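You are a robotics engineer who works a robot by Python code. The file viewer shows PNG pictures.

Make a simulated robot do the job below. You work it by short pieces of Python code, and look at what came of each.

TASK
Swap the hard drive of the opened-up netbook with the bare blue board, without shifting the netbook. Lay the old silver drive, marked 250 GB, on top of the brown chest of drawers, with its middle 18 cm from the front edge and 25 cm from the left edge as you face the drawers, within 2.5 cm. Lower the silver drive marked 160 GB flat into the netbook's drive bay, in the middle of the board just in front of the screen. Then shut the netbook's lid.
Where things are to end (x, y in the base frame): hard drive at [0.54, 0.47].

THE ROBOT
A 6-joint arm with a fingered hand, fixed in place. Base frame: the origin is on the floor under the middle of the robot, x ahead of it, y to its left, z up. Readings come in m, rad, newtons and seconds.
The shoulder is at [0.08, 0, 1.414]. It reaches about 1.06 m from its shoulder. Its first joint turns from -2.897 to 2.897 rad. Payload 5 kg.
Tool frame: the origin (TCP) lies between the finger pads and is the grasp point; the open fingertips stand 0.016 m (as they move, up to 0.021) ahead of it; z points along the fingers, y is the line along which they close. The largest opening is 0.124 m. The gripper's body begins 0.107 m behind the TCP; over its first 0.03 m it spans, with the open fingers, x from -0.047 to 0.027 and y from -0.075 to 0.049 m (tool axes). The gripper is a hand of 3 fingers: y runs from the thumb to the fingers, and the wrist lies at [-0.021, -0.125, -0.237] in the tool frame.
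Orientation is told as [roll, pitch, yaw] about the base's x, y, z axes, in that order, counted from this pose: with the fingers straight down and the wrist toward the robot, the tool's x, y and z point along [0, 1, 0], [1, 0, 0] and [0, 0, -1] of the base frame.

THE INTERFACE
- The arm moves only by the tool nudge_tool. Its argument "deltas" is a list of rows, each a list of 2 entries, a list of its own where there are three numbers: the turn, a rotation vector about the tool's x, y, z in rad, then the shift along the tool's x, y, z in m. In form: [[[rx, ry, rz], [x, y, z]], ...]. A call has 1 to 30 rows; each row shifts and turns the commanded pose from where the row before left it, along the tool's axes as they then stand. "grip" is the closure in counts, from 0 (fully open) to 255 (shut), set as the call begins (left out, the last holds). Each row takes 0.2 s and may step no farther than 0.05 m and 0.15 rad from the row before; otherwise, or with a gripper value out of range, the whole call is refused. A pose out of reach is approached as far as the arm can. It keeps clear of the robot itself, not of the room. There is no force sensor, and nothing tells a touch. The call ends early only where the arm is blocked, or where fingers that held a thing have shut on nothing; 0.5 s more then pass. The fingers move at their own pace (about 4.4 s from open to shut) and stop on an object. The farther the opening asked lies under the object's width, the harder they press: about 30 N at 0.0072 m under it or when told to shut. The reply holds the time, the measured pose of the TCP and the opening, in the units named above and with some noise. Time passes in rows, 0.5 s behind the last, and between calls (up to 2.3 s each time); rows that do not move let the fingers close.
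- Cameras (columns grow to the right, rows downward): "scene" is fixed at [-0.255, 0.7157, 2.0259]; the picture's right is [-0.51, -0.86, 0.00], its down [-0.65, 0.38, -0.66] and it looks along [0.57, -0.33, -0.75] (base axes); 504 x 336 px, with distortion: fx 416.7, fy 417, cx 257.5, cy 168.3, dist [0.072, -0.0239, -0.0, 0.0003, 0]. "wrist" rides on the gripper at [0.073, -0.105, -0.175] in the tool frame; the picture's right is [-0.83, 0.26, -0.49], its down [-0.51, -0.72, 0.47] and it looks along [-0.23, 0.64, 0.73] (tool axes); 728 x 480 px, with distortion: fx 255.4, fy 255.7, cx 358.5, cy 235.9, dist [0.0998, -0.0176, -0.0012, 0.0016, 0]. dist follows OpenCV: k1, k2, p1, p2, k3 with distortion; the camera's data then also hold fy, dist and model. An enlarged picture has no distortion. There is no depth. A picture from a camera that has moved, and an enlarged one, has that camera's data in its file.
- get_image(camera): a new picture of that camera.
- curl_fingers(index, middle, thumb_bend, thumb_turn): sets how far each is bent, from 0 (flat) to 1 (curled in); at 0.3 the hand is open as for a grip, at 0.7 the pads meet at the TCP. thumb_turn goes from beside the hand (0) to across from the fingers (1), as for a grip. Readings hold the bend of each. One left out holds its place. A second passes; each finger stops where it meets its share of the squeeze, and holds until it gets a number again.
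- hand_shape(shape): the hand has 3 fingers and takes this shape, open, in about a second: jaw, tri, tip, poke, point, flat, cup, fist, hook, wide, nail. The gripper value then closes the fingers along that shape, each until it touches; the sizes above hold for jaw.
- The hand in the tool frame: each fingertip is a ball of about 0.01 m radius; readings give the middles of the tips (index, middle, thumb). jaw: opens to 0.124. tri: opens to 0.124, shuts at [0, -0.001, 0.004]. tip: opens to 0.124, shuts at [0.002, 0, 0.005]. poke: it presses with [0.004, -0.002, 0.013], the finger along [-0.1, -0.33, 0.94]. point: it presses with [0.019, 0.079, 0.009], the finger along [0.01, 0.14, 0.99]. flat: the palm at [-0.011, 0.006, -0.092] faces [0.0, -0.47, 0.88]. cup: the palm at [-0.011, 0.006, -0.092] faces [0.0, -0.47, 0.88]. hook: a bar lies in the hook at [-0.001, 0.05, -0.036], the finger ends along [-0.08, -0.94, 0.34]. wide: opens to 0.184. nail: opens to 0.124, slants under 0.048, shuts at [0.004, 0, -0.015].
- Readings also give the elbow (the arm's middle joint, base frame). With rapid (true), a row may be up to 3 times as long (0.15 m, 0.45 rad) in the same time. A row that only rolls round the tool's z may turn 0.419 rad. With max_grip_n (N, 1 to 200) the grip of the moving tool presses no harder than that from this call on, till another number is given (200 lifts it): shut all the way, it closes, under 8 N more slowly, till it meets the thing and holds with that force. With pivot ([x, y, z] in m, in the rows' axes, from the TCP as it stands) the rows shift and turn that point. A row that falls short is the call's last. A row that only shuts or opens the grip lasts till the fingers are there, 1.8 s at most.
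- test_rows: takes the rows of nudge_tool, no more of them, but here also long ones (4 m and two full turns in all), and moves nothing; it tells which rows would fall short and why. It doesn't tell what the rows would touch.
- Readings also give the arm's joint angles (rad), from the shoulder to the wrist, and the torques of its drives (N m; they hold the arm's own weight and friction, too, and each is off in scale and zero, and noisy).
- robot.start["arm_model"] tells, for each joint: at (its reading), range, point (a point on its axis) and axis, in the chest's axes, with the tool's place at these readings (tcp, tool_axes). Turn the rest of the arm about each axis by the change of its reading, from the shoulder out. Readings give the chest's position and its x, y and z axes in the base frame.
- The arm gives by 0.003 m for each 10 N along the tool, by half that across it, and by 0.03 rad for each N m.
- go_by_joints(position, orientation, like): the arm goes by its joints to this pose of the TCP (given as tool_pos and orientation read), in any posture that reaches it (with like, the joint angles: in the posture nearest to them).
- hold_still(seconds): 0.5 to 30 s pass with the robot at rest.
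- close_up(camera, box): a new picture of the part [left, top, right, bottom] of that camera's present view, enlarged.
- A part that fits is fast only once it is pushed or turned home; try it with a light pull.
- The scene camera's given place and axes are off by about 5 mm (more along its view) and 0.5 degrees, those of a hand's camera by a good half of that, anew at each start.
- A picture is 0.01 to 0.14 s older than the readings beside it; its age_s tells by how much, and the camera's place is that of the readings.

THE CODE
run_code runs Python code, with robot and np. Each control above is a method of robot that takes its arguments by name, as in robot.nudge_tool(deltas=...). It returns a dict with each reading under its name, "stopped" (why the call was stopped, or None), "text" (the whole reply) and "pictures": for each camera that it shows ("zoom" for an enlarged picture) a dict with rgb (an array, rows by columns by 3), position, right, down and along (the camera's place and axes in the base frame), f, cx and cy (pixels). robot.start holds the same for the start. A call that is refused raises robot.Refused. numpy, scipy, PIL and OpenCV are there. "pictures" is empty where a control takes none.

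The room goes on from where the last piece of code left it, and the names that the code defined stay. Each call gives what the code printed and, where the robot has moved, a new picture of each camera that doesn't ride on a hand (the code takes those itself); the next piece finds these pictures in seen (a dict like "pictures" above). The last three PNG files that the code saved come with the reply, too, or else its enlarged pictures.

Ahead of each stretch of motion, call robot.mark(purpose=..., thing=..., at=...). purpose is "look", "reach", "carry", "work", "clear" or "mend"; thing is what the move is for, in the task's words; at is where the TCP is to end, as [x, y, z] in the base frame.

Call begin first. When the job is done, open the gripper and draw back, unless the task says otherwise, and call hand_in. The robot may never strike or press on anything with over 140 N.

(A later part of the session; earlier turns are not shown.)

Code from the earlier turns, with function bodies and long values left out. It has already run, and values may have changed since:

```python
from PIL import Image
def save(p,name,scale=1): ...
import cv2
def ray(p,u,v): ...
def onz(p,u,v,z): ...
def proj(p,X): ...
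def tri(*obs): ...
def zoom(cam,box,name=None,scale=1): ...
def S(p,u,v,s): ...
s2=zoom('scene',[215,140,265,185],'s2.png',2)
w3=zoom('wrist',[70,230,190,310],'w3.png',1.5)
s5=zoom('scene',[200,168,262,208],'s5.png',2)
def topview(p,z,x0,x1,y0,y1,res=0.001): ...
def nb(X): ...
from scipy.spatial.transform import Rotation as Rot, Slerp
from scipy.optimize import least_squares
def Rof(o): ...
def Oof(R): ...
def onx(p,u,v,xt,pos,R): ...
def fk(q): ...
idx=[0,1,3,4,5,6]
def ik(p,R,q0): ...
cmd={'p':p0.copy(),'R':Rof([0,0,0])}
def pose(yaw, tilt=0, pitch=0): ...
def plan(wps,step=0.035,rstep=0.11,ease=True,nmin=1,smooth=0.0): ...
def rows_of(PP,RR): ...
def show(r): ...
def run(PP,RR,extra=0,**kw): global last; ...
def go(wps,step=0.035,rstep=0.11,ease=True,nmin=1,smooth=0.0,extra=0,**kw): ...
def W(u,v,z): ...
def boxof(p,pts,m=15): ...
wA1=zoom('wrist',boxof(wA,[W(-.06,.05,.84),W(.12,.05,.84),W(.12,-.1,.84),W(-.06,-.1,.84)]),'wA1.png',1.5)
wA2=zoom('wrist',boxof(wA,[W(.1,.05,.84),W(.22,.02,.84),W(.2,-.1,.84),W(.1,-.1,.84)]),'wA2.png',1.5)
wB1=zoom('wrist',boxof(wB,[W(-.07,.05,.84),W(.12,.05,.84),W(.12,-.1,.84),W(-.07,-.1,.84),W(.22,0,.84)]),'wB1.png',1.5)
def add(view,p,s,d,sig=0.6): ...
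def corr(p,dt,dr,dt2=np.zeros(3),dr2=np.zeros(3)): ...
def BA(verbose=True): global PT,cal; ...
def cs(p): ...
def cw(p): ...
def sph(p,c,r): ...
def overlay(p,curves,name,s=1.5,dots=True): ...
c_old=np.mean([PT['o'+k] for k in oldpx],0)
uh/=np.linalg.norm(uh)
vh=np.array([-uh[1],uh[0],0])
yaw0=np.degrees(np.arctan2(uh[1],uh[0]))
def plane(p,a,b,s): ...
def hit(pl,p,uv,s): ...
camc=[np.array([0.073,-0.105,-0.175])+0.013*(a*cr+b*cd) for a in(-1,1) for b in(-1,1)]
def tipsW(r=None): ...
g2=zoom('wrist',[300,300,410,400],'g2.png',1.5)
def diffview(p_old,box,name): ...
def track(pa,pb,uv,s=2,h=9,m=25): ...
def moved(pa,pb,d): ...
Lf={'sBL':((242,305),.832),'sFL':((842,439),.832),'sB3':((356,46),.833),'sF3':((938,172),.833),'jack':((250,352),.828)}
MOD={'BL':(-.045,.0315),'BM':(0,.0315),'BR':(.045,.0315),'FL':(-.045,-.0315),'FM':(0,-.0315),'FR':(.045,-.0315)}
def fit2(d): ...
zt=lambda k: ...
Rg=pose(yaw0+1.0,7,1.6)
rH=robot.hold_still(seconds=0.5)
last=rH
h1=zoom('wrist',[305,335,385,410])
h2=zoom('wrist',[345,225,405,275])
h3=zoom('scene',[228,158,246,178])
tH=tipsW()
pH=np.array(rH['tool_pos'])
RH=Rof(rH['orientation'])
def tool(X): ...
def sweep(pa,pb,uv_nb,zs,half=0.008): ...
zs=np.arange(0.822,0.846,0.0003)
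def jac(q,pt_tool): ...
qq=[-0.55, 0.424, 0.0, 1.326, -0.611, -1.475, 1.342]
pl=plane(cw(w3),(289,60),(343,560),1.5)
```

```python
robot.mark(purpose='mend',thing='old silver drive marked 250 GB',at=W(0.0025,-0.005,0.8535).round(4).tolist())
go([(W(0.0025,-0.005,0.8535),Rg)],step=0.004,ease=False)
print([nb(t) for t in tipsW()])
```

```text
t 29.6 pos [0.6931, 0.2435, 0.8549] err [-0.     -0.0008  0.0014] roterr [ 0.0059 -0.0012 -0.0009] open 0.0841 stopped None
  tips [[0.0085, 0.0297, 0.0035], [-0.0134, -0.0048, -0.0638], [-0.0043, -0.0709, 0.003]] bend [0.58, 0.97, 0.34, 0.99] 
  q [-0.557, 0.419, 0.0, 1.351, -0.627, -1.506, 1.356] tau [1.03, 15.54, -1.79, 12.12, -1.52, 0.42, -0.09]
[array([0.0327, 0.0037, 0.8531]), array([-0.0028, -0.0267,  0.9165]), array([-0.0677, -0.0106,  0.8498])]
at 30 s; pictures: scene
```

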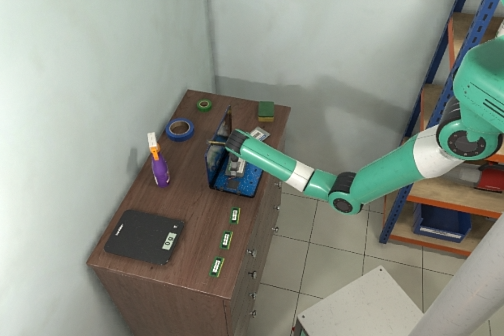

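```python
for uv in [(616,100),(607,130),(590,150),(540,163),(470,180),(445,205),(400,315)]: print('pipe',nb(onz(*S(cs(s5),*uv,2),0.832))[:2]+[.0012,.0006])
for uv in [(205,397),(365,503)]: print('cpu',nb(onz(*S(cw(g2),*uv,1.5),0.830))[:2]+[.0012,.0006])
for uv in [(200,483),(240,456),(262,484),(222,511)]: print('chip',nb(onz(*S(cw(wA2),*uv,1.5),0.8333))[:2]+[.0012,-.0005])
for uv in [(480,192),(648,226),(598,366),(422,330)]: print('shield',nb(onz(*S(cs(s5),*uv,2),0.832))[:2]+[.0012,.0006])
# pipe height from two views
pl=plane(cw(wA1),(332,556),(290,590),1.5);print(nb(hit(pl,cw(wB1),(495,545),1.5)))
pl=plane(cw(wA1),(150,597),(230,603),1.5);print(nb(hit(pl,cw(wB1),(430,583),1.5)))
def nbview(p,z,u0,u1,v0,v1,res=0.00025):
    us=np.arange(u0,u1,res);vs=np.arange(v1,v0,-res);U,V=np.meshgrid(us,vs)
    X=c_old+U.reshape(-1,1)*uh+V.reshape(-1,1)*vh;X[:,2]=z(U.ravel()) if callable(z) else z
    m=proj(p,X).reshape(U.shape+(2,)).astype(np.float32);im=cv2.remap(p['rgb'],m[...,0],m[...,1],cv2.INTER_CUBIC)
    for u in np.arange(np.ceil(u0/.02)*.02,u1,.02):
        for v in np.arange(np.ceil(v0/.02)*.02,v1,.02):
            cv2.drawMarker(im,(int(round((u-u0)/res)),int(round((v1-v)/res))),(255,0,0),cv2.MARKER_CROSS,14 if abs(u)+abs(v)<1e-6 else 5,1)
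    return im
Image.fromarray(nbview(cw(wB1),lambda u:0.8325+u*.022,-.12,.10,-.08,.06)).save('map.png')
```

```text
pipe [-0.0475 -0.0185]
pipe [-0.0566 -0.0193]
pipe [-0.0634 -0.0175]
pipe [-0.0704 -0.0078]
pipe [-0.0797  0.0058]
pipe [-0.0883  0.0088]
pipe [-0.1212  0.0079]
cpu [-0.0487 -0.0088]
cpu [-0.0481 -0.0302]
chip [0.0611 0.0011]
chip [0.0712 0.0005]
chip [ 0.0706 -0.0084]
chip [ 0.0606 -0.0077]
shield [-0.0824  0.0025]
shield [-0.0808 -0.0372]
shield [-0.1221 -0.0391]
shield [-0.1238  0.0018]
[-0.0565 -0.0197  0.8352]
[-0.073  -0.0081  0.8211]
at 30 s; pictures: map.png
```

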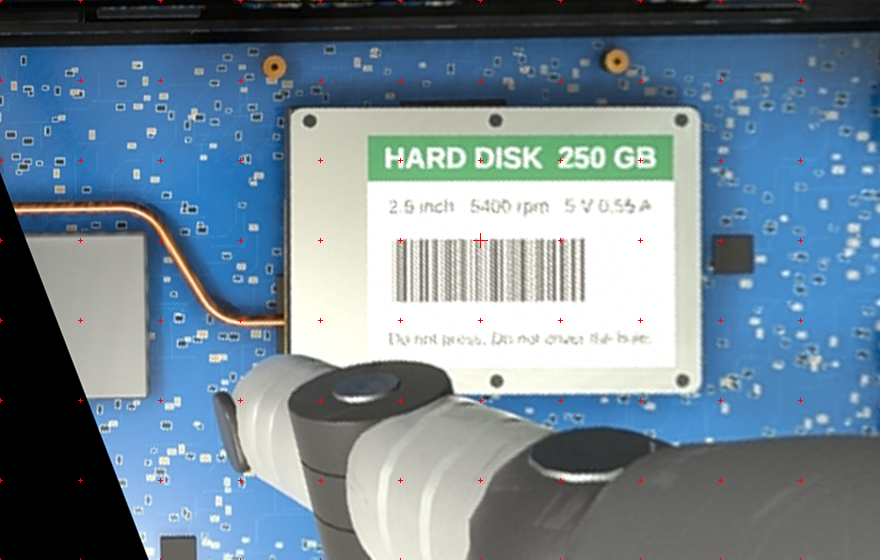

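```python
Rg=pose(yaw0+4.0,8,1.0)
def at_thumb(u,v,z,R,t=(0,-0.07,0.003)): return W(u,v,z)-R@np.array(t)
robot.mark(purpose='mend',thing='old silver drive marked 250 GB',at=at_thumb(-0.057,-0.001,0.845,Rg).round(4).tolist())
print([nb(at_thumb(-0.057,-0.001,0.840,Rg)+Rg@c) for c in camc])
go([(at_thumb(-0.072,-0.009,0.856,Rg),Rg),(at_thumb(-0.082,-0.006,0.854,Rg),Rg)],step=0.004,rstep=0.02,grip=8,max_grip_n=16,extra=2)
print([nb(t) for t in tipsW()])
go([(at_thumb(-0.082,-0.006,0.8452,Rg),Rg),(at_thumb(-0.056,-0.002,0.8452,Rg),Rg)],step=0.006)
print([nb(t) for t in tipsW()])
wD1=zoom('wrist',[220,180,450,430],'wD1.png',1.5)
sD=zoom('scene',[220,150,256,180],'sD.png',2)
moved(s5,zoom('scene',[200,168,262,208]),Lf)
```

```text
[array([-0.0936,  0.0615,  1.0281]), array([-0.1112,  0.0488,  1.0138]), array([-0.0854,  0.0388,  1.0378]), array([-0.1031,  0.0262,  1.0235])]
t 31.5 pos [0.6857, 0.2559, 0.8584] err [ 0.0002 -0.0014  0.0002] roterr [ 0.0014  0.0014 -0.0011] open 0.1134 stopped None
  tips [[-0.0001, 0.0693, 0.004], [-0.0126, -0.004, -0.0566], [0.0009, -0.0712, 0.0029]] bend [0.31, 0.93, 0.18, 1.0] 
  q [-0.571, 0.398, 0.0, 1.393, -0.607, -1.489, 1.325] tau [0.92, 15.32, -1.88, 13.6, -1.67, 0.52, -0.14]
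[array([0.0581, 0.0027, 0.8555]), array([-0.0145, -0.0233,  0.9126]), array([-0.0821, -0.0061,  0.8545])]
t 33.5 pos [0.7066, 0.2397, 0.8478] err [ 0.0004 -0.0013 -0.0016] roterr [ 0.0014  0.0014 -0.0011] open 0.1101 stopped None
  tips [[-0.0001, 0.0693, 0.004], [-0.0126, -0.004, -0.0566], [-0.0001, -0.0711, 0.0021]] bend [0.31, 0.93, 0.35, 0.97] 
  q [-0.527, 0.419, 0.0, 1.337, -0.595, -1.436, 1.309] tau [0.27, 15.84, -1.67, 13.91, -1.97, 0.51, -0.07]
[array([0.0842, 0.0069, 0.8449]), array([ 0.0116, -0.019 ,  0.902 ]), array([-0.0558, -0.003 ,  0.8446])]
sBL shift mm (u,v) [1.6 0.7] match 0.96
sFL shift mm (u,v) [1.  0.6] match 0.98
sB3 shift mm (u,v) [1.6 0.5] match 0.95
sF3 shift mm (u,v) [1.  0.4] match 0.99
jack shift mm (u,v) [1.5 0.8] match 0.93
at 35 s; pictures: scene, wD1.png, sD.png
```

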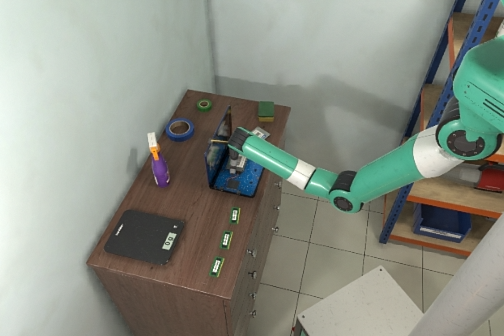

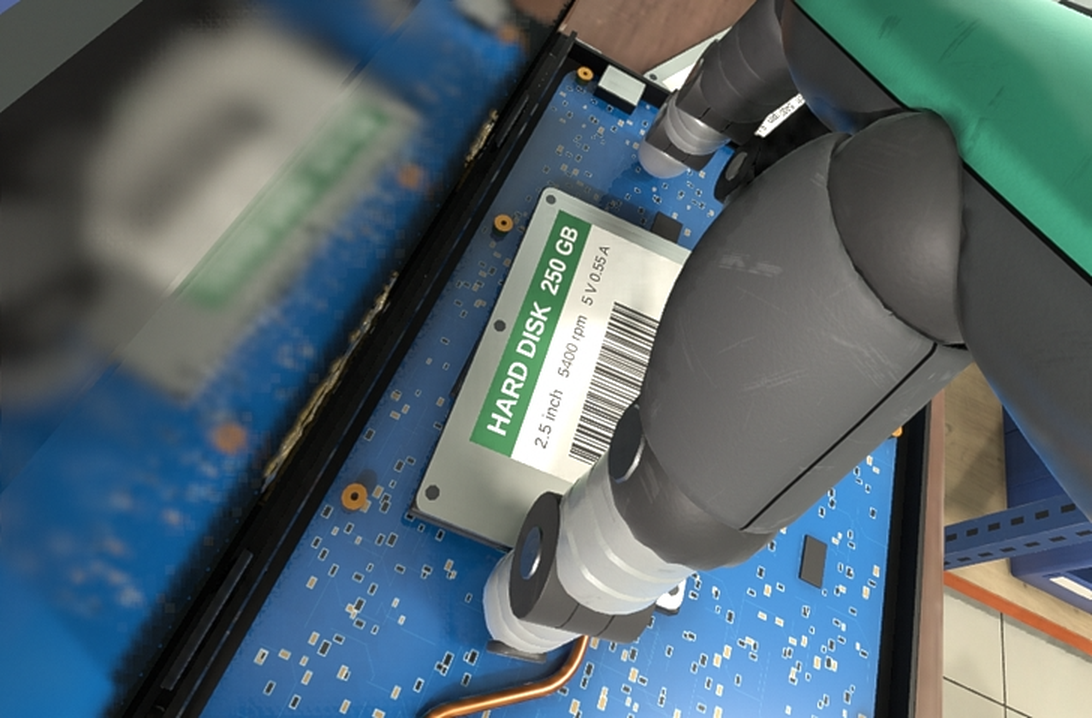

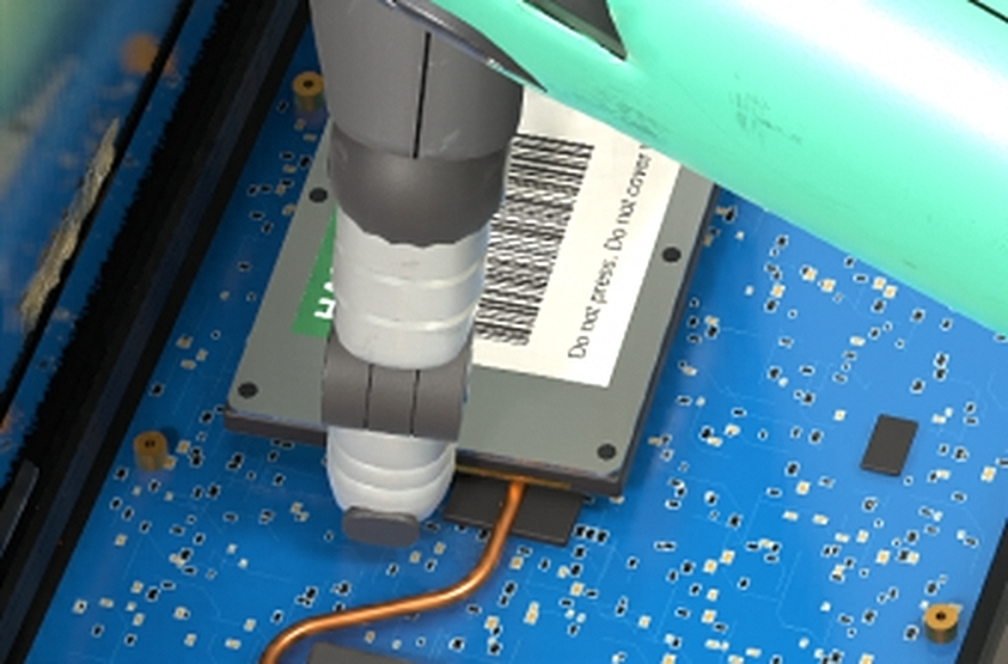

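```python
c,th,e=fit2({k:onz(*S(cs(sD),*uv,2),zt(k)) for k,uv in {'BL':(247,390),'FL':(607,451),'BM':(317,195),'FM':(672,254)}.items()});print(c,th,e)
c2,th2,e=fit2({k:onz(*S(cw(wD1),*uv,1.5),zt(k)) for k,uv in {'BR':(551,199),'BM':(500,325),'BL':(432,492),'FL':(674,596)}.items()});print(c2,th2,e)
c=(c+c2)/2;th=(th+th2)/2
Rg=pose(yaw0+th,9,1.1)
tu,tv=c[0]-0.0675*np.cos(np.radians(th)),c[1]-0.0675*np.sin(np.radians(th))+0.0008
tt=(0,-0.0711,0.0025)
print(tu,tv,[nb(at_thumb(tu,tv,0.840,Rg,tt)+Rg@c_) for c_ in camc])
go([(at_thumb(tu,tv,0.8445,Rg,tt),Rg),(at_thumb(tu,tv,0.840,Rg,tt),Rg)],step=0.004,ease=False)
print([nb(t) for t in tipsW()])
wD1=zoom('wrist',[220,180,450,430],'wD1.png',1.5)
sD=zoom('scene',[220,150,256,180],'sD.png',2)
```

```text
[0.0081 0.0013] 4.089104440547831 0.00028625253965795447
[0.0037 0.0009] 4.309808165797813 0.0014932408853289142
-0.06143932318333002 -0.003027491435966771 [array([-0.0972,  0.0562,  1.0286]), array([-0.1148,  0.0437,  1.0141]), array([-0.089 ,  0.0334,  1.038 ]), array([-0.1066,  0.0209,  1.0235])]
t 37.7 pos [0.7038, 0.2425, 0.8463] err [ 0.0011 -0.0012  0.0025] roterr [0.0053 0.0008 0.0045] open 0.1119 stopped None
  tips [[-0.0001, 0.0693, 0.004], [-0.0126, -0.004, -0.0566], [0.0005, -0.0712, 0.0027]] bend [0.31, 0.93, 0.33, 0.97] 
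  q [-0.531, 0.405, 0.0, 1.347, -0.593, -1.422, 1.326] tau [0.49, 13.66, -2.14, 10.81, -0.99, 0.3, -0.17]
[array([0.0803, 0.0067, 0.8432]), array([ 0.0078, -0.0201,  0.9002]), array([-0.06  , -0.0023,  0.8428])]
at 38 s; pictures: scene, wD1.png, sD.png
```

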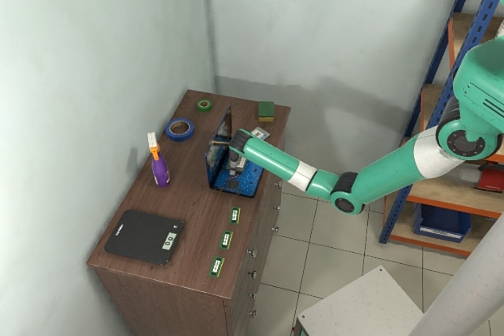

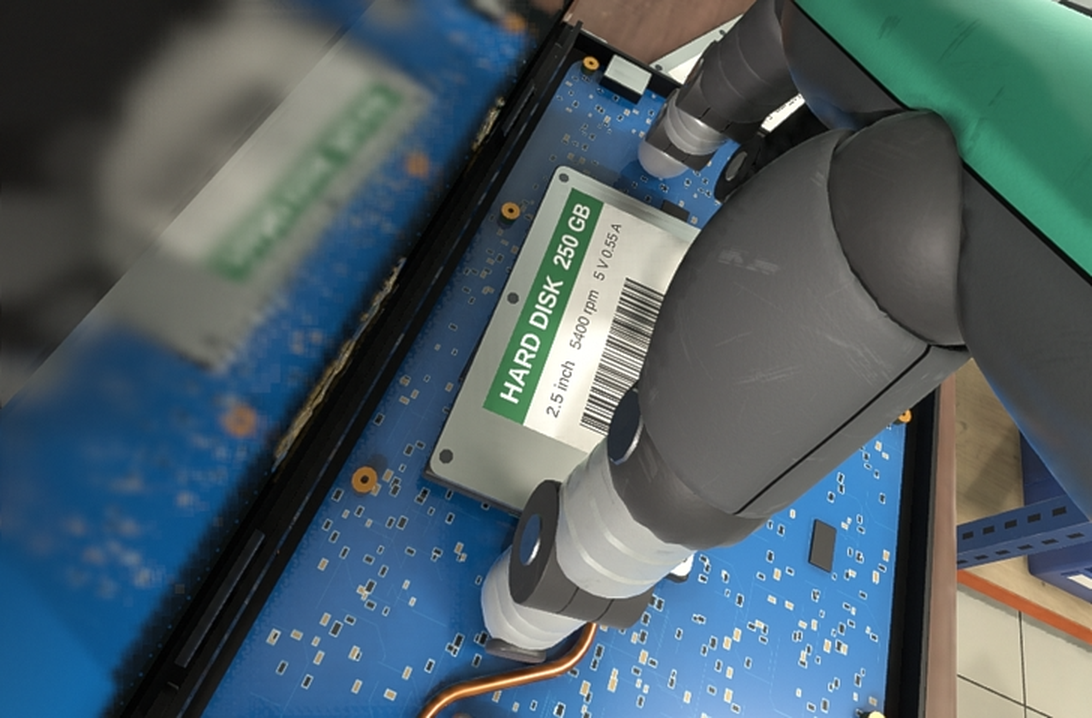

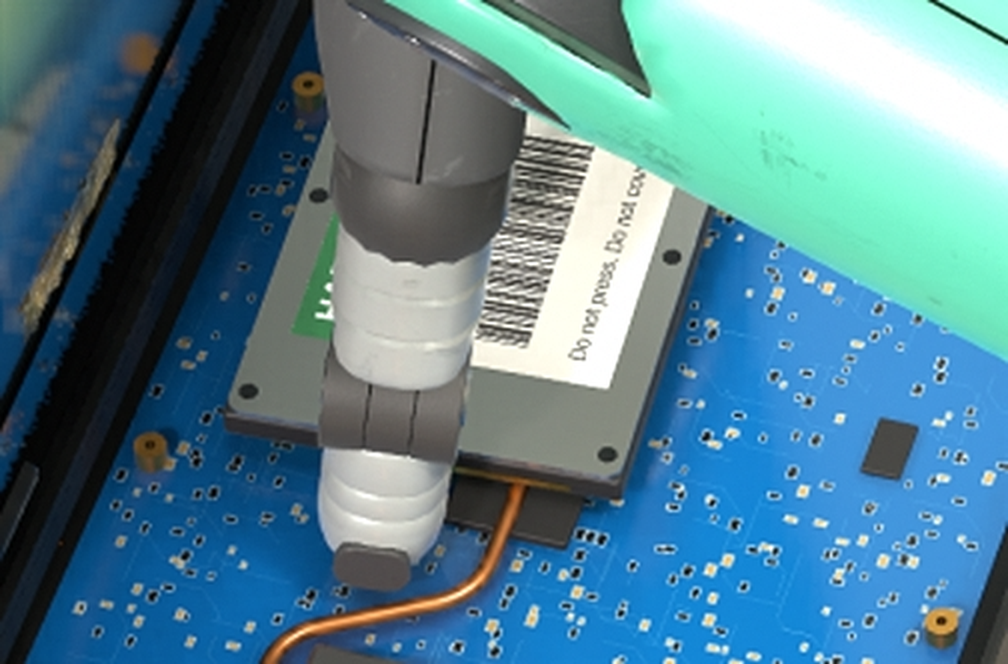

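```python
go([(cmd['p']+[0,0,0.003],None),(cmd['p']+[0,0,0.0035]+0.006*uh,None)],step=0.005,ease=False,max_grip_n=30)
last=robot.curl_fingers(thumb_bend=0.265,index=0.40);show(last)
print([nb(t) for t in tipsW()])
wD1=zoom('wrist',[220,180,450,450],'wD1.png',1.5)
h3=zoom('scene',[226,158,246,180],'h3.png',2)
```

```text
t 41.2 pos [0.7074, 0.2384, 0.8473] err [ 0.0006 -0.0009 -0.    ] roterr [ 0.0033 -0.0002  0.0042] open 0.1072 stopped None
  tips [[-0.0001, 0.0693, 0.004], [-0.0126, -0.004, -0.0566], [0.0003, -0.0669, 0.0016]] bend [0.31, 0.93, 0.37, 0.97] 
  q [-0.524, 0.408, 0.0, 1.347, -0.592, -1.421, 1.316] tau [1.13, 14.8, -1.89, 12.71, -2.1, 0.52, -0.08]
t 42.5 pos [0.7077, 0.2388, 0.8464] err [ 0.0009 -0.0005 -0.0009] roterr [-0.0039 -0.0022  0.0051] open 0.123 stopped None
  tips [[0.0088, 0.0618, 0.0048], [-0.0126, -0.004, -0.0566], [-0.0002, -0.0771, 0.0013]] bend [0.37, 0.93, 0.33, 0.97] 
  q [-0.524, 0.407, 0.0, 1.346, -0.599, -1.417, 1.319] tau [0.73, 15.65, -1.73, 14.22, -1.68, 0.59, -0.06]
[array([0.0776, 0.0153, 0.8444]), array([ 0.0127, -0.0196,  0.9003]), array([-0.0604, -0.0031,  0.8434])]
at 42 s; pictures: scene, wD1.png, h3.png
```

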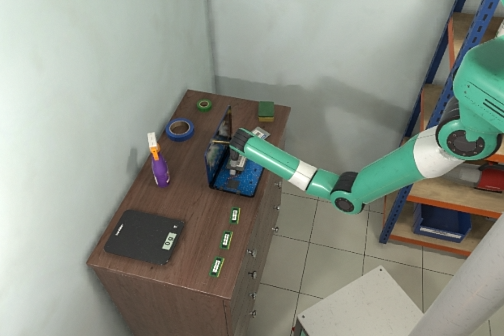

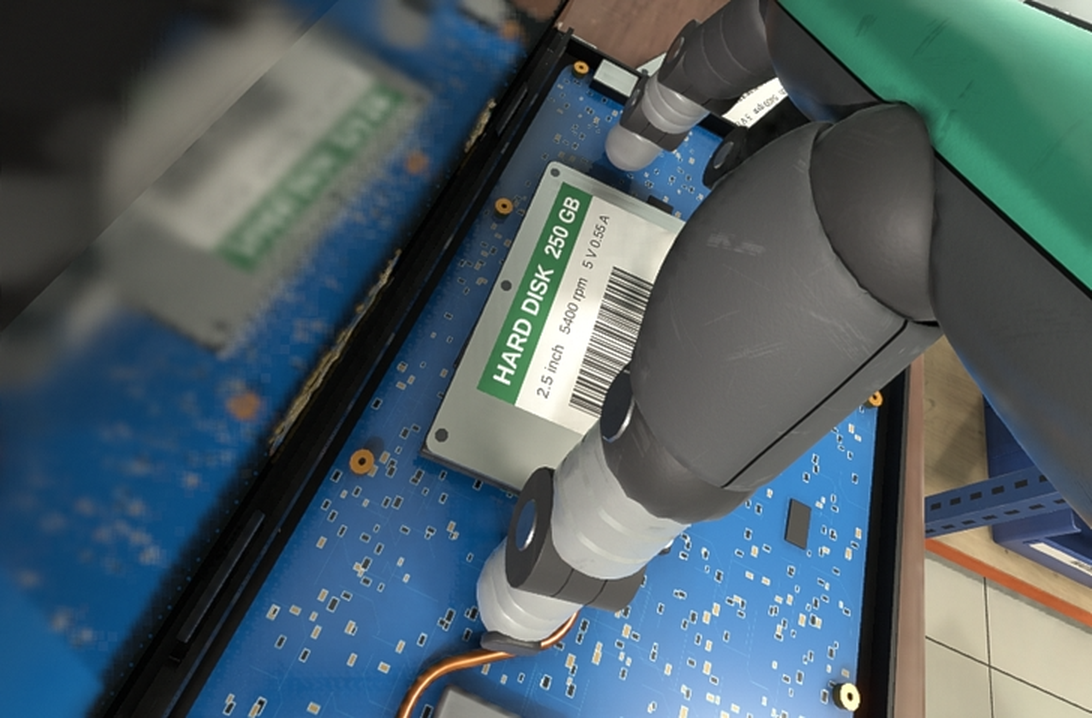

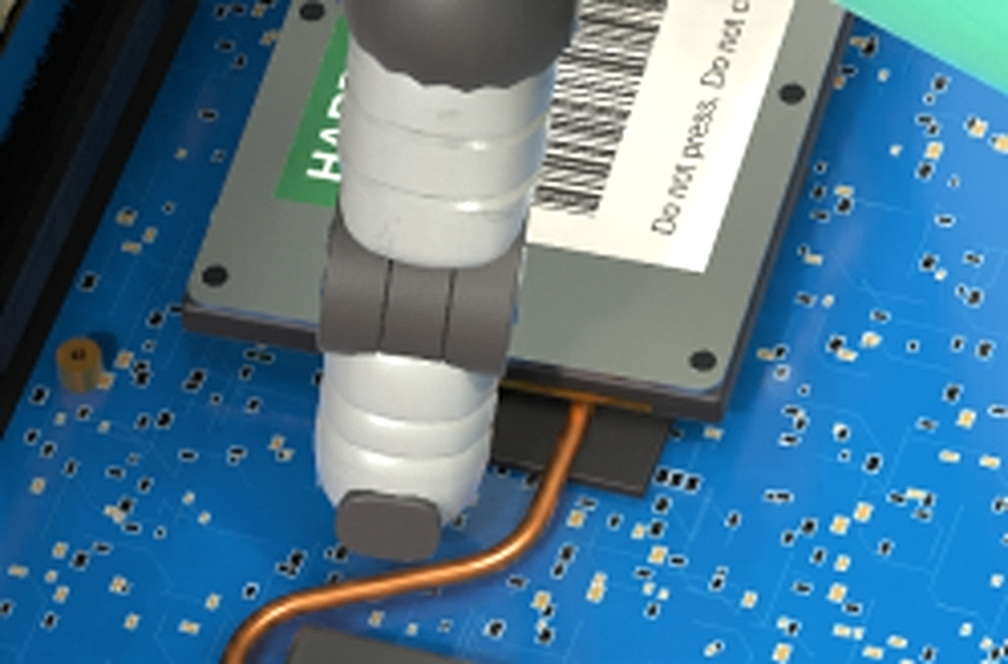

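```python
pH=np.array(last['tool_pos']);RH=Rof(last['orientation'])
ip=onx(*S(cw(wD1),526,522,1.5),0.0144,pH,RH);print('IP',ip,'slant',np.degrees(np.arcsin((last['fingertips'][2][1]-ip[1])/0.025)))
c,th,e=fit2({k:onz(*S(cs(h3),*uv,2),zt(k)) for k,uv in {'BL':(215,275),'FL':(703,360),'BM':(312,11),'FM':(793,93)}.items()});print(c,th,e)
c2,th2,e=fit2({k:onz(*S(cw(wD1),*uv,1.5),zt(k)) for k,uv in {'BR':(555,173),'BM':(506,286),'BL':(441,435)}.items()});print(c2,th2,e)
print('sB3 by wrist',nb(onz(*S(cw(wD1),362,461,1.5),0.8329)),'by scene',nb(onz(*S(cs(h3),79,356,2),0.8329)))
```

```text
IP [ 0.0144 -0.0699 -0.0243] slant -16.761894883357588
[0.0103 0.0018] 3.761365223479627 0.0001868799021006312
[0.0093 0.0011] 3.371328134589308 0.00015316269191781307
sB3 by wrist [-0.049   0.0442  0.8329] by scene [-0.0487  0.0446  0.8329]
at 42 s; pictures: none, as the robot has not moved
```

```python
Rg=pose(yaw0-1.3,11,3.8)
tt=(-0.0002,-0.0771,0.0013)
pg=at_thumb(-0.0535,-0.0022,0.8398,Rg,tt)
print(nb(pg),[nb(pg+Rg@c_) for c_ in camc])
go([(at_thumb(-0.055,-0.0022,0.8445,Rg,tt),Rg),(pg,Rg)],step=0.004,rstep=0.05,ease=False)
print([nb(t) for t in tipsW()])
h4=zoom('scene',[226,158,246,180],'h4.png',2)
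```

```text
[ 0.0233 -0.005   0.8461] [array([-0.0858,  0.0543,  1.0281]), array([-0.1039,  0.0442,  1.0124]), array([-0.0804,  0.0304,  1.0369]), array([-0.0985,  0.0204,  1.0212])]
t 43.8 pos [0.7085, 0.2288, 0.8488] err [ 0.0011 -0.0003  0.0027] roterr [0.0009 0.0005 0.0012] open 0.1191 stopped None
  tips [[0.009, 0.0569, 0.005], [-0.0126, -0.004, -0.0566], [-0.0008, -0.077, 0.0009]] bend [0.4, 0.93, 0.13, 0.97] 
  q [-0.538, 0.398, 0.0, 1.34, -0.667, -1.433, 1.44] tau [1.54, 14.15, -2.2, 11.03, -1.94, 0.1, -0.15]
[array([0.0816, 0.0033, 0.8493]), array([ 0.0161, -0.0273,  0.9016]), array([-0.0524, -0.0022,  0.8428])]
at 44 s; pictures: scene, h4.png
```

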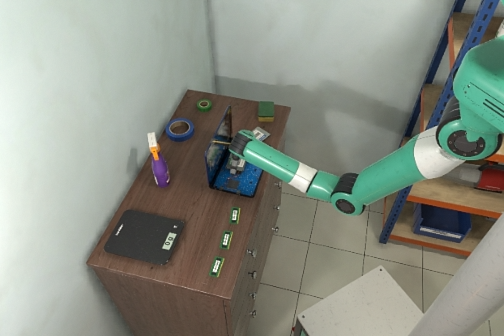

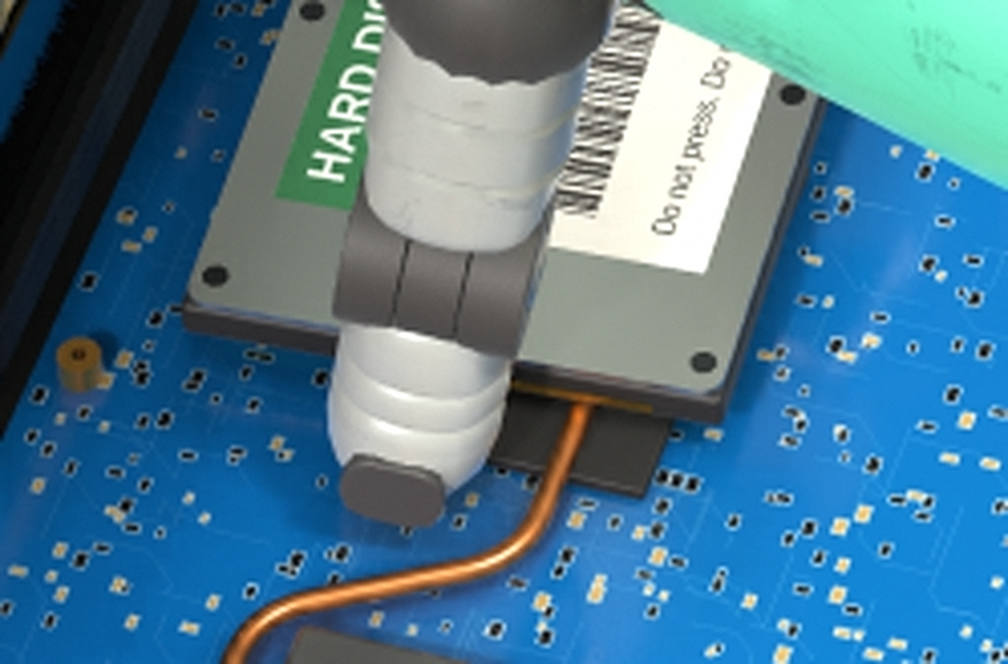

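```python
Rg=pose(yaw0-1.3,11,2.6)
tt=(-0.0008,-0.077,0.0009)
pg=at_thumb(-0.0522,-0.0022,0.8402,Rg,tt)
print('index at contact',nb(pg+Rg@np.array([0.0085,0.04,0.005])))
go([(pg,Rg)],step=0.004,rstep=0.015,ease=False,max_grip_n=30)
print([nb(t) for t in tipsW()])
last=robot.curl_fingers(index=0.55);show(last);print([nb(t) for t in tipsW()])
last=robot.hold_still(seconds=0.8);show(last);print([nb(t) for t in tipsW()])
wD1=zoom('wrist',[220,180,450,450],'wD1.png',1.5)
sD=zoom('scene',[220,150,256,180],'sD.png',2)
moved(s5,zoom('scene',[200,168,262,208]),Lf)
```

```text
index at contact [0.065  0.004  0.8432]
t 44.7 pos [0.7102, 0.2292, 0.8489] err [0.0012 0.0004 0.0042] roterr [0.0125 0.0019 0.0014] open 0.1152 stopped None
  tips [[0.009, 0.0569, 0.005], [-0.0126, -0.004, -0.0566], [-0.0021, -0.0732, 0.0008]] bend [0.4, 0.93, 0.01, 0.95] 
  q [-0.524, 0.403, 0.0, 1.34, -0.634, -1.433, 1.424] tau [1.75, 14.38, -1.43, 11.67, -2.18, 0.17, -0.14]
[array([0.0824, 0.0052, 0.8476]), array([ 0.0188, -0.0259,  0.9019]), array([-0.048 , -0.0025,  0.8454])]
t 46.0 pos [0.7113, 0.2272, 0.8486] err [ 0.0023 -0.0016  0.0039] roterr [-0.0054  0.0028 -0.001 ] open 0.0921 stopped None
  tips [[0.0083, 0.0307, 0.0046], [-0.0126, -0.004, -0.0566], [-0.0029, -0.076, -0.0003]] bend [0.57, 0.93, 0.34, 0.99] 
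  q [-0.527, 0.401, 0.0, 1.34, -0.651, -1.428, 1.429] tau [0.55, 12.56, -1.84, 9.66, -0.41, -0.23, -0.29]
[array([0.0585, 0.0046, 0.8472]), array([ 0.02  , -0.0265,  0.9014]), array([-0.0485, -0.0039,  0.8445])]
t 46.8 pos [0.7112, 0.2274, 0.8486] err [ 0.0022 -0.0014  0.0039] roterr [-0.0032  0.0039 -0.0016] open 0.0922 stopped None
  tips [[0.0083, 0.0307, 0.0046], [-0.0126, -0.004, -0.0566], [-0.0029, -0.076, -0.0003]] bend [0.57, 0.93, 0.35, 0.99] 
  q [-0.527, 0.401, 0.0, 1.34, -0.648, -1.428, 1.428] tau [0.41, 12.0, -2.0, 10.46, -0.49, -0.4, -0.23]
[array([0.0582, 0.0047, 0.8472]), array([ 0.0199, -0.0265,  0.9014]), array([-0.0488, -0.0039,  0.8447])]
sBL shift mm (u,v) [2.9 1.8] match 0.96
sFL shift mm (u,v) [1.5 1.8] match 0.97
sB3 shift mm (u,v) [3.  1.1] match 0.96
sF3 shift mm (u,v) [1.5 1.1] match 0.98
jack shift mm (u,v) [2.9 2.2] match 0.81
at 47 s; pictures: scene, wD1.png, sD.png
```

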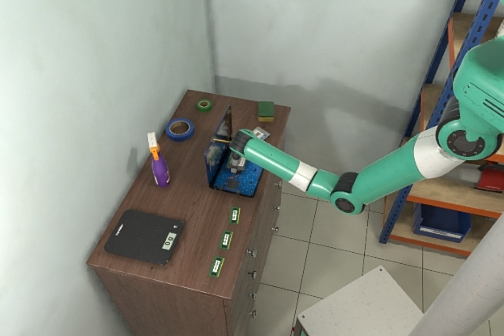

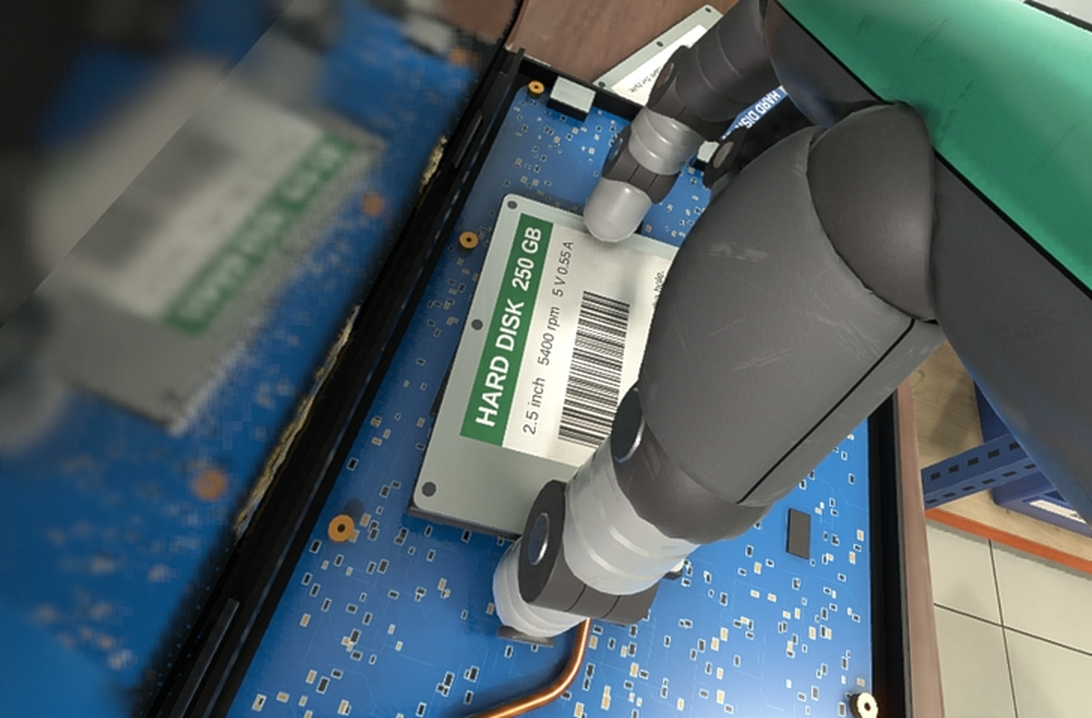

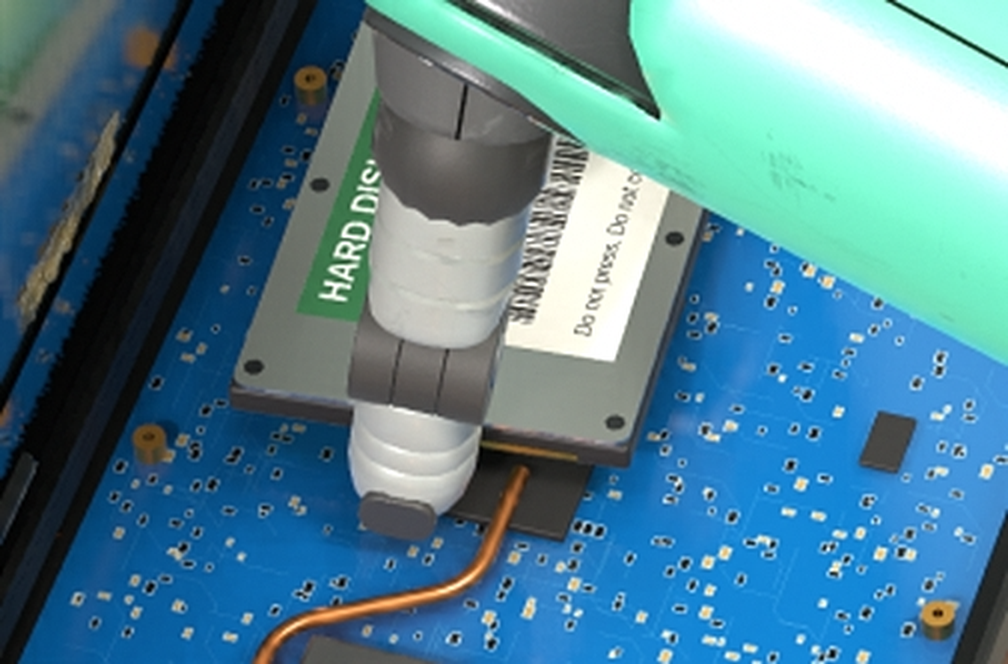

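```python
def pose3(obsl,x0,mod=MOD):
    def pts(x):
        R=np.stack([uh,vh,[0,0,1]],1)@Rot.from_euler('xyz',x[3:]).as_matrix();return W(*x[:3]),R
    def f(x):
        c,R=pts(x);return np.concatenate([proj(p,c+R@np.r_[mod[k],0])[0]-np.array(S(p,*uv,s)[1:]) for p,s,d in obsl for k,uv in d.items()])
    s=least_squares(f,x0,x_scale=[.001]*3+[.01]*3);print('centre',s.x[:3],'roll,pitch,yaw deg',np.degrees(s.x[3:]).round(1),'rms',np.sqrt(np.mean(s.fun**2)).round(2));return pts(s.x)
cD,RDr=pose3([(cs(sD),2,{'BL':(253,367),'FL':(616,422),'BM':(320,185),'FM':(674,239)}),(cw(wD1),1.5,{'BR':(511,204),'BM':(477,324),'BL':(429,489)})],[0.01,0,.842,0,0,0.06])
for t in tipsW(): print('tip in drive frame',RDr.T@(t-cD))
print('left end',nb(cD+RDr@[-.049,0,0]),'right end',nb(cD+RDr@[.049,0,0]))
print('sB3',nb(tri(S(cw(wD1),341,527,1.5),S(cs(sD),149,437,2))[0]),'sB2',nb(tri(S(cw(wD1),468,240,1.5),S(cs(sD),310,79,2))[0]))
k1=zoom('wrist',[340,215,420,275],'k1.png',1.5);k2=zoom('wrist',[280,310,400,420],'k2.png',1.5);k3=zoom('scene',[226,156,246,176],'k3.png',2)
```

```text
centre [0.0095 0.001  0.8426] roll,pitch,yaw deg [-0.3  3.5  5. ] rms 0.38
tip in drive frame [ 0.0486 -0.0006  0.0076]
tip in drive frame [ 0.0044 -0.0287  0.059 ]
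tip in drive frame [-0.0584  0.0001 -0.0015]
left end [-0.0393 -0.0033  0.8456] right end [0.0582 0.0053 0.8396]
sB3 [-0.0491  0.044   0.8338] sB2 [0.0344 0.0443 0.837 ]
at 47 s; pictures: k1.png, k2.png, k3.png
```

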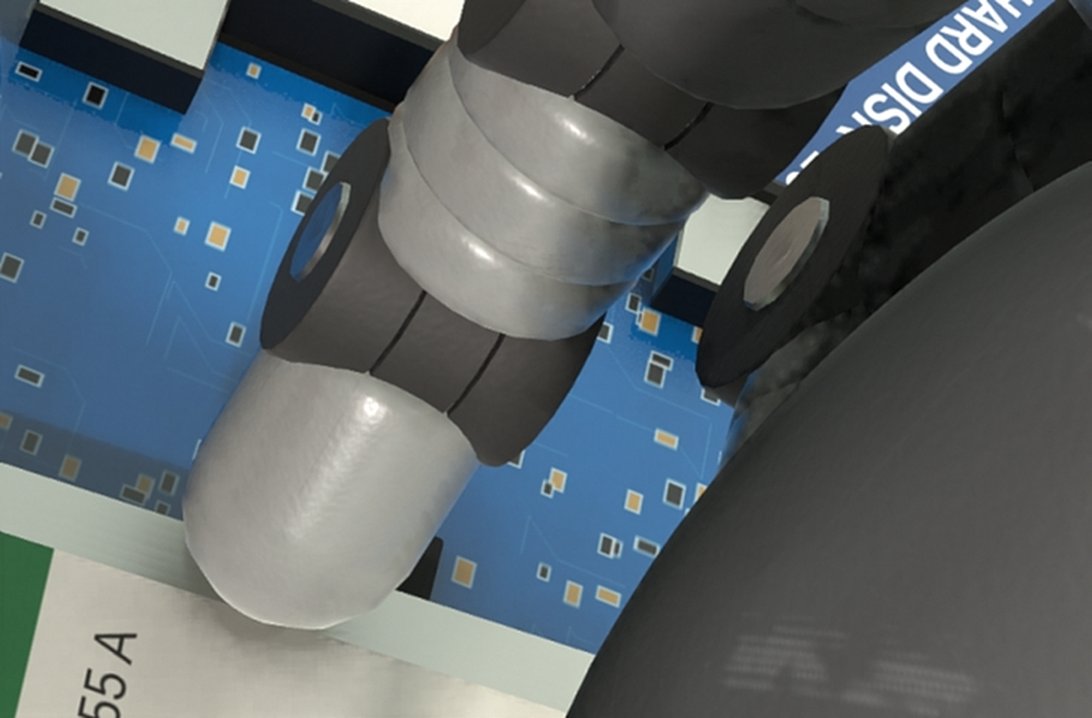

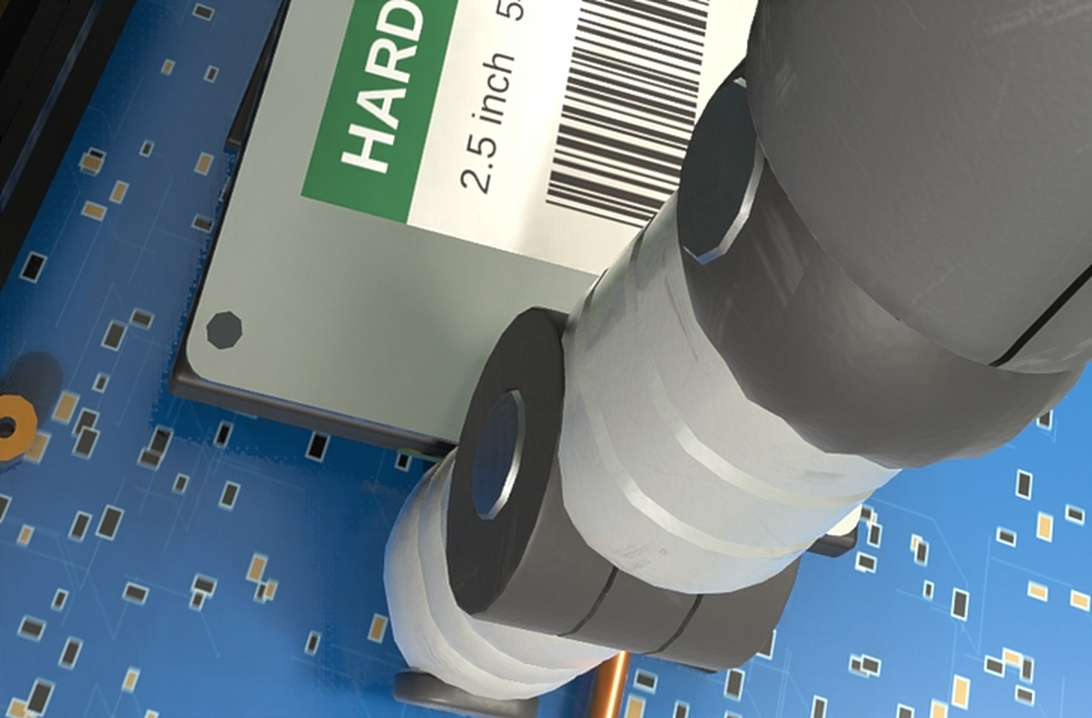

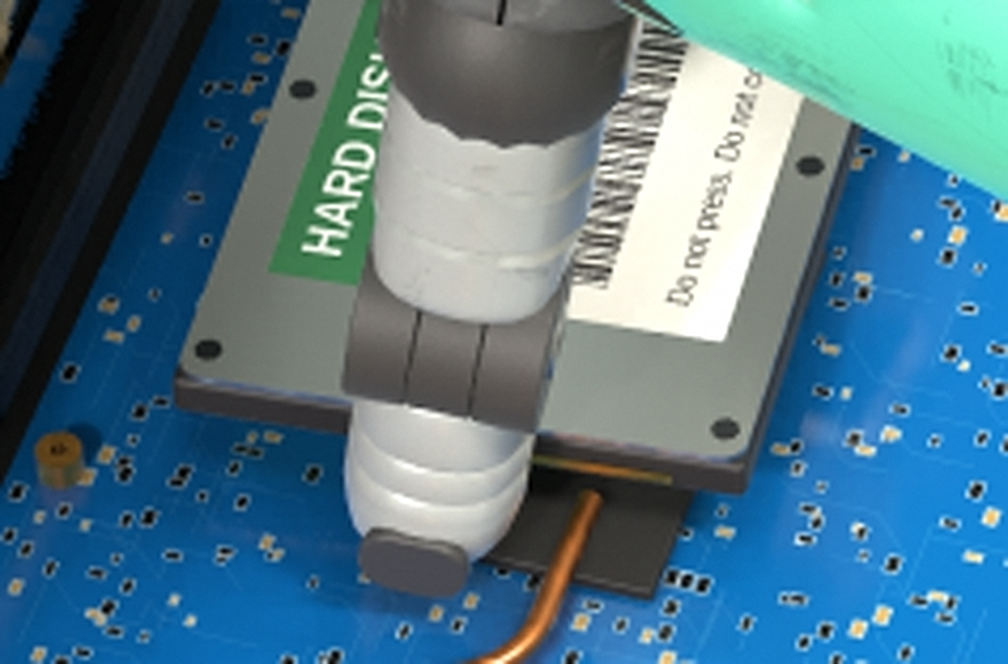

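```python
def pose_for(zt_,zi_,tt,ti,yaw,tilt):
    # pitch so that thumb and index centres get these heights
    pit=0
    for _ in range(5):
        R=pose(yaw,tilt,pit);d=R@(np.array(ti)-tt);pit+=np.degrees(((zi_-zt_)-d[2])/np.linalg.norm(d))
    return pose(yaw,tilt,pit),pit
tt=np.array([-0.0029,-0.076,-0.0003]);thumb_now=nb(cmd['p']+cmd['R']@tt);print(thumb_now)
Rg,pit=pose_for(0.8435,0.8462,tt,[0.0083,0.0307,0.0046],yaw0-1.3,11);print(pit)
go([(at_thumb(thumb_now[0]+0.001,thumb_now[1],0.8435,Rg,tt),Rg)],step=0.004,rstep=0.015,ease=False)
print([nb(t) for t in tipsW()])
last=robot.curl_fingers(index=0.50);show(last);print([nb(t) for t in tipsW()])
wD1=zoom('wrist',[220,180,450,450],'wD1.png',1.5)
sD=zoom('scene',[220,150,256,180],'sD.png',2)
moved(s5,zoom('scene',[200,168,262,208]),Lf)
```

```text
[-0.0513 -0.0045  0.841 ]
2.936977536569786
t 47.2 pos [0.7112, 0.227, 0.8489] err [ 0.0016 -0.001   0.0013] roterr [ 0.0048 -0.0011 -0.0022] open 0.0921 stopped None
  tips [[0.0083, 0.0307, 0.0046], [-0.0126, -0.004, -0.0566], [-0.0029, -0.076, -0.0003]] bend [0.57, 0.93, 0.35, 0.99] 
  q [-0.525, 0.403, 0.0, 1.34, -0.646, -1.431, 1.424] tau [1.79, 14.09, -1.93, 11.32, -1.45, 0.02, -0.16]
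[array([0.0585, 0.0045, 0.8474]), array([ 0.0204, -0.0265,  0.9018]), array([-0.0485, -0.0043,  0.8451])]
t 48.4 pos [0.711, 0.2266, 0.8484] err [ 0.0014 -0.0014  0.0008] roterr [ 0.0007 -0.0011 -0.002 ] open 0.102 stopped None
  tips [[0.0076, 0.0403, 0.0038], [-0.0126, -0.004, -0.0566], [-0.0029, -0.076, -0.0003]] bend [0.5, 0.93, 0.34, 0.99] 
  q [-0.527, 0.401, 0.0, 1.34, -0.649, -1.429, 1.428] tau [0.18, 15.33, -1.53, 13.0, -1.4, 0.37, -0.13]
[array([0.0682, 0.0029, 0.8481]), array([ 0.0203, -0.0269,  0.9013]), array([-0.0483, -0.0046,  0.8443])]
sBL shift mm (u,v) [2.9 1.8] match 0.96
sFL shift mm (u,v) [1.5 1.8] match 0.97
sB3 shift mm (u,v) [3.  1.1] match 0.97
sF3 shift mm (u,v) [1.5 1.1] match 0.98
jack shift mm (u,v) [2.9 2.2] match 0.82
at 48 s; pictures: scene, wD1.png, sD.png
```

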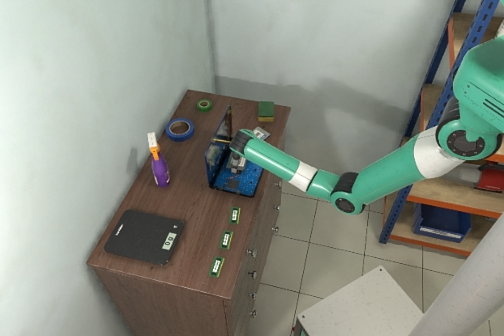

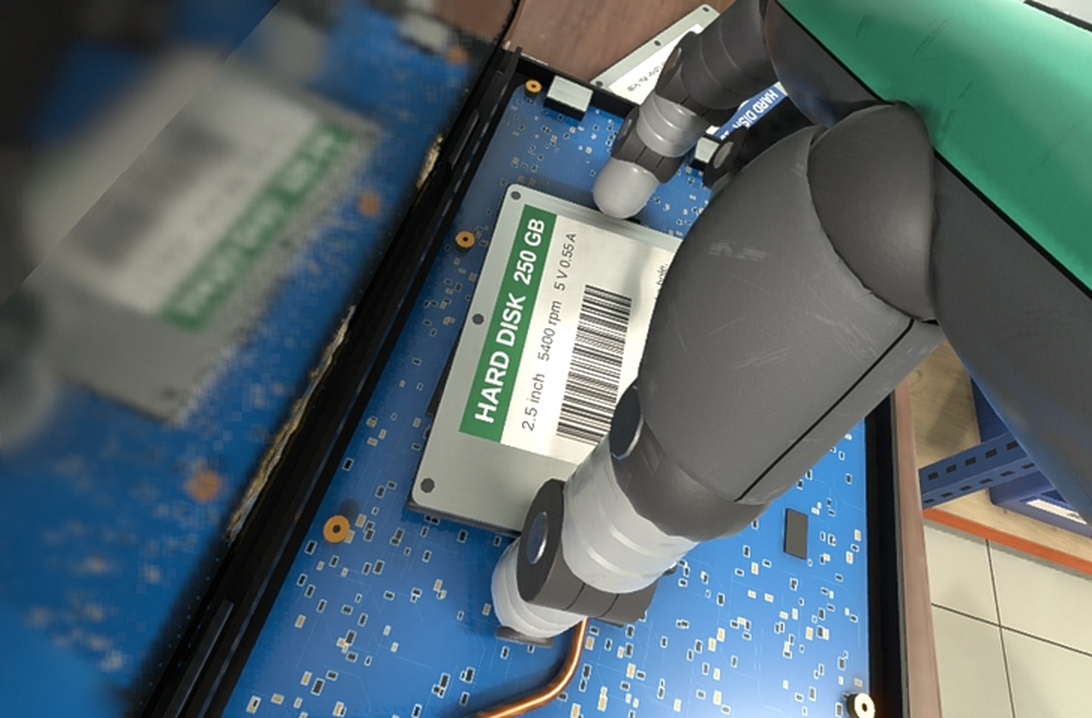

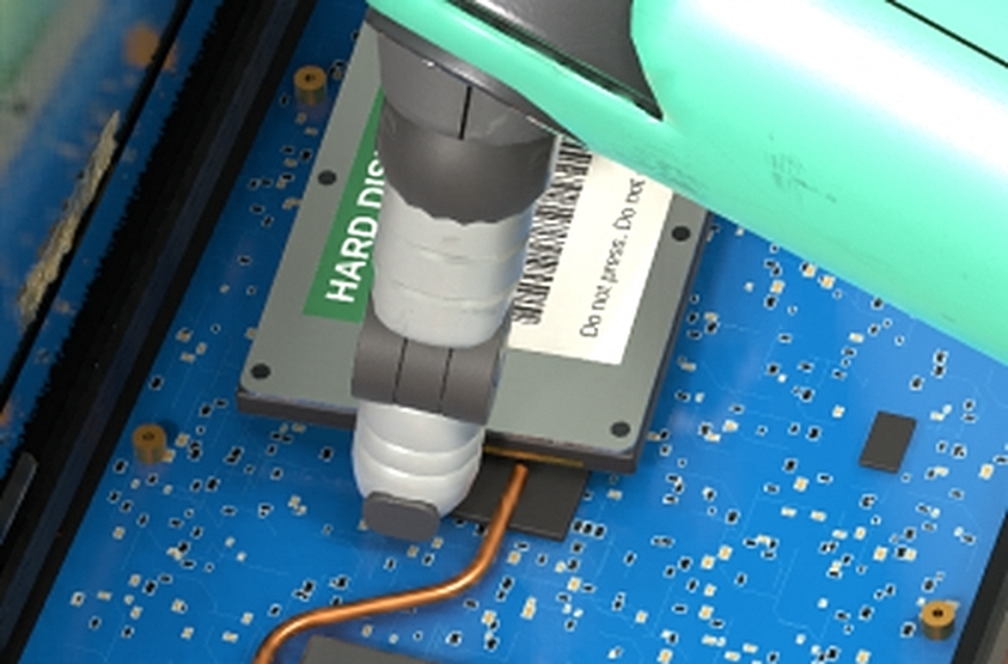

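```python
cD,RDr=pose3([(cs(sD),2,{'BL':(261,372),'FL':(621,429),'BM':(327,178),'FM':(681,233)}),(cw(wD1),1.5,{'BR':(515,195),'BM':(478,319),'BL':(427,485)})],[0.01,0,.842,0,0,0.06])
def rel():
    for t in tipsW()[::2]: print('tip in drive frame',RDr.T@(t-cD))
    print('left end',nb(cD+RDr@[-.049,0,0]),'right end',nb(cD+RDr@[.049,0,0]))
rel()
k2=zoom('wrist',[275,240,345,330],'k2.png',1.5)
```

```text
centre [0.0133 0.0011 0.8406] roll,pitch,yaw deg [-0.3 -1.6  4.6] rms 0.51
tip in drive frame [ 0.0551 -0.0026  0.006 ]
tip in drive frame [-0.0617 -0.0008  0.0055]
left end [-0.0355 -0.0028  0.8392] right end [0.0621 0.005  0.842 ]
at 48 s; pictures: k2.png
```

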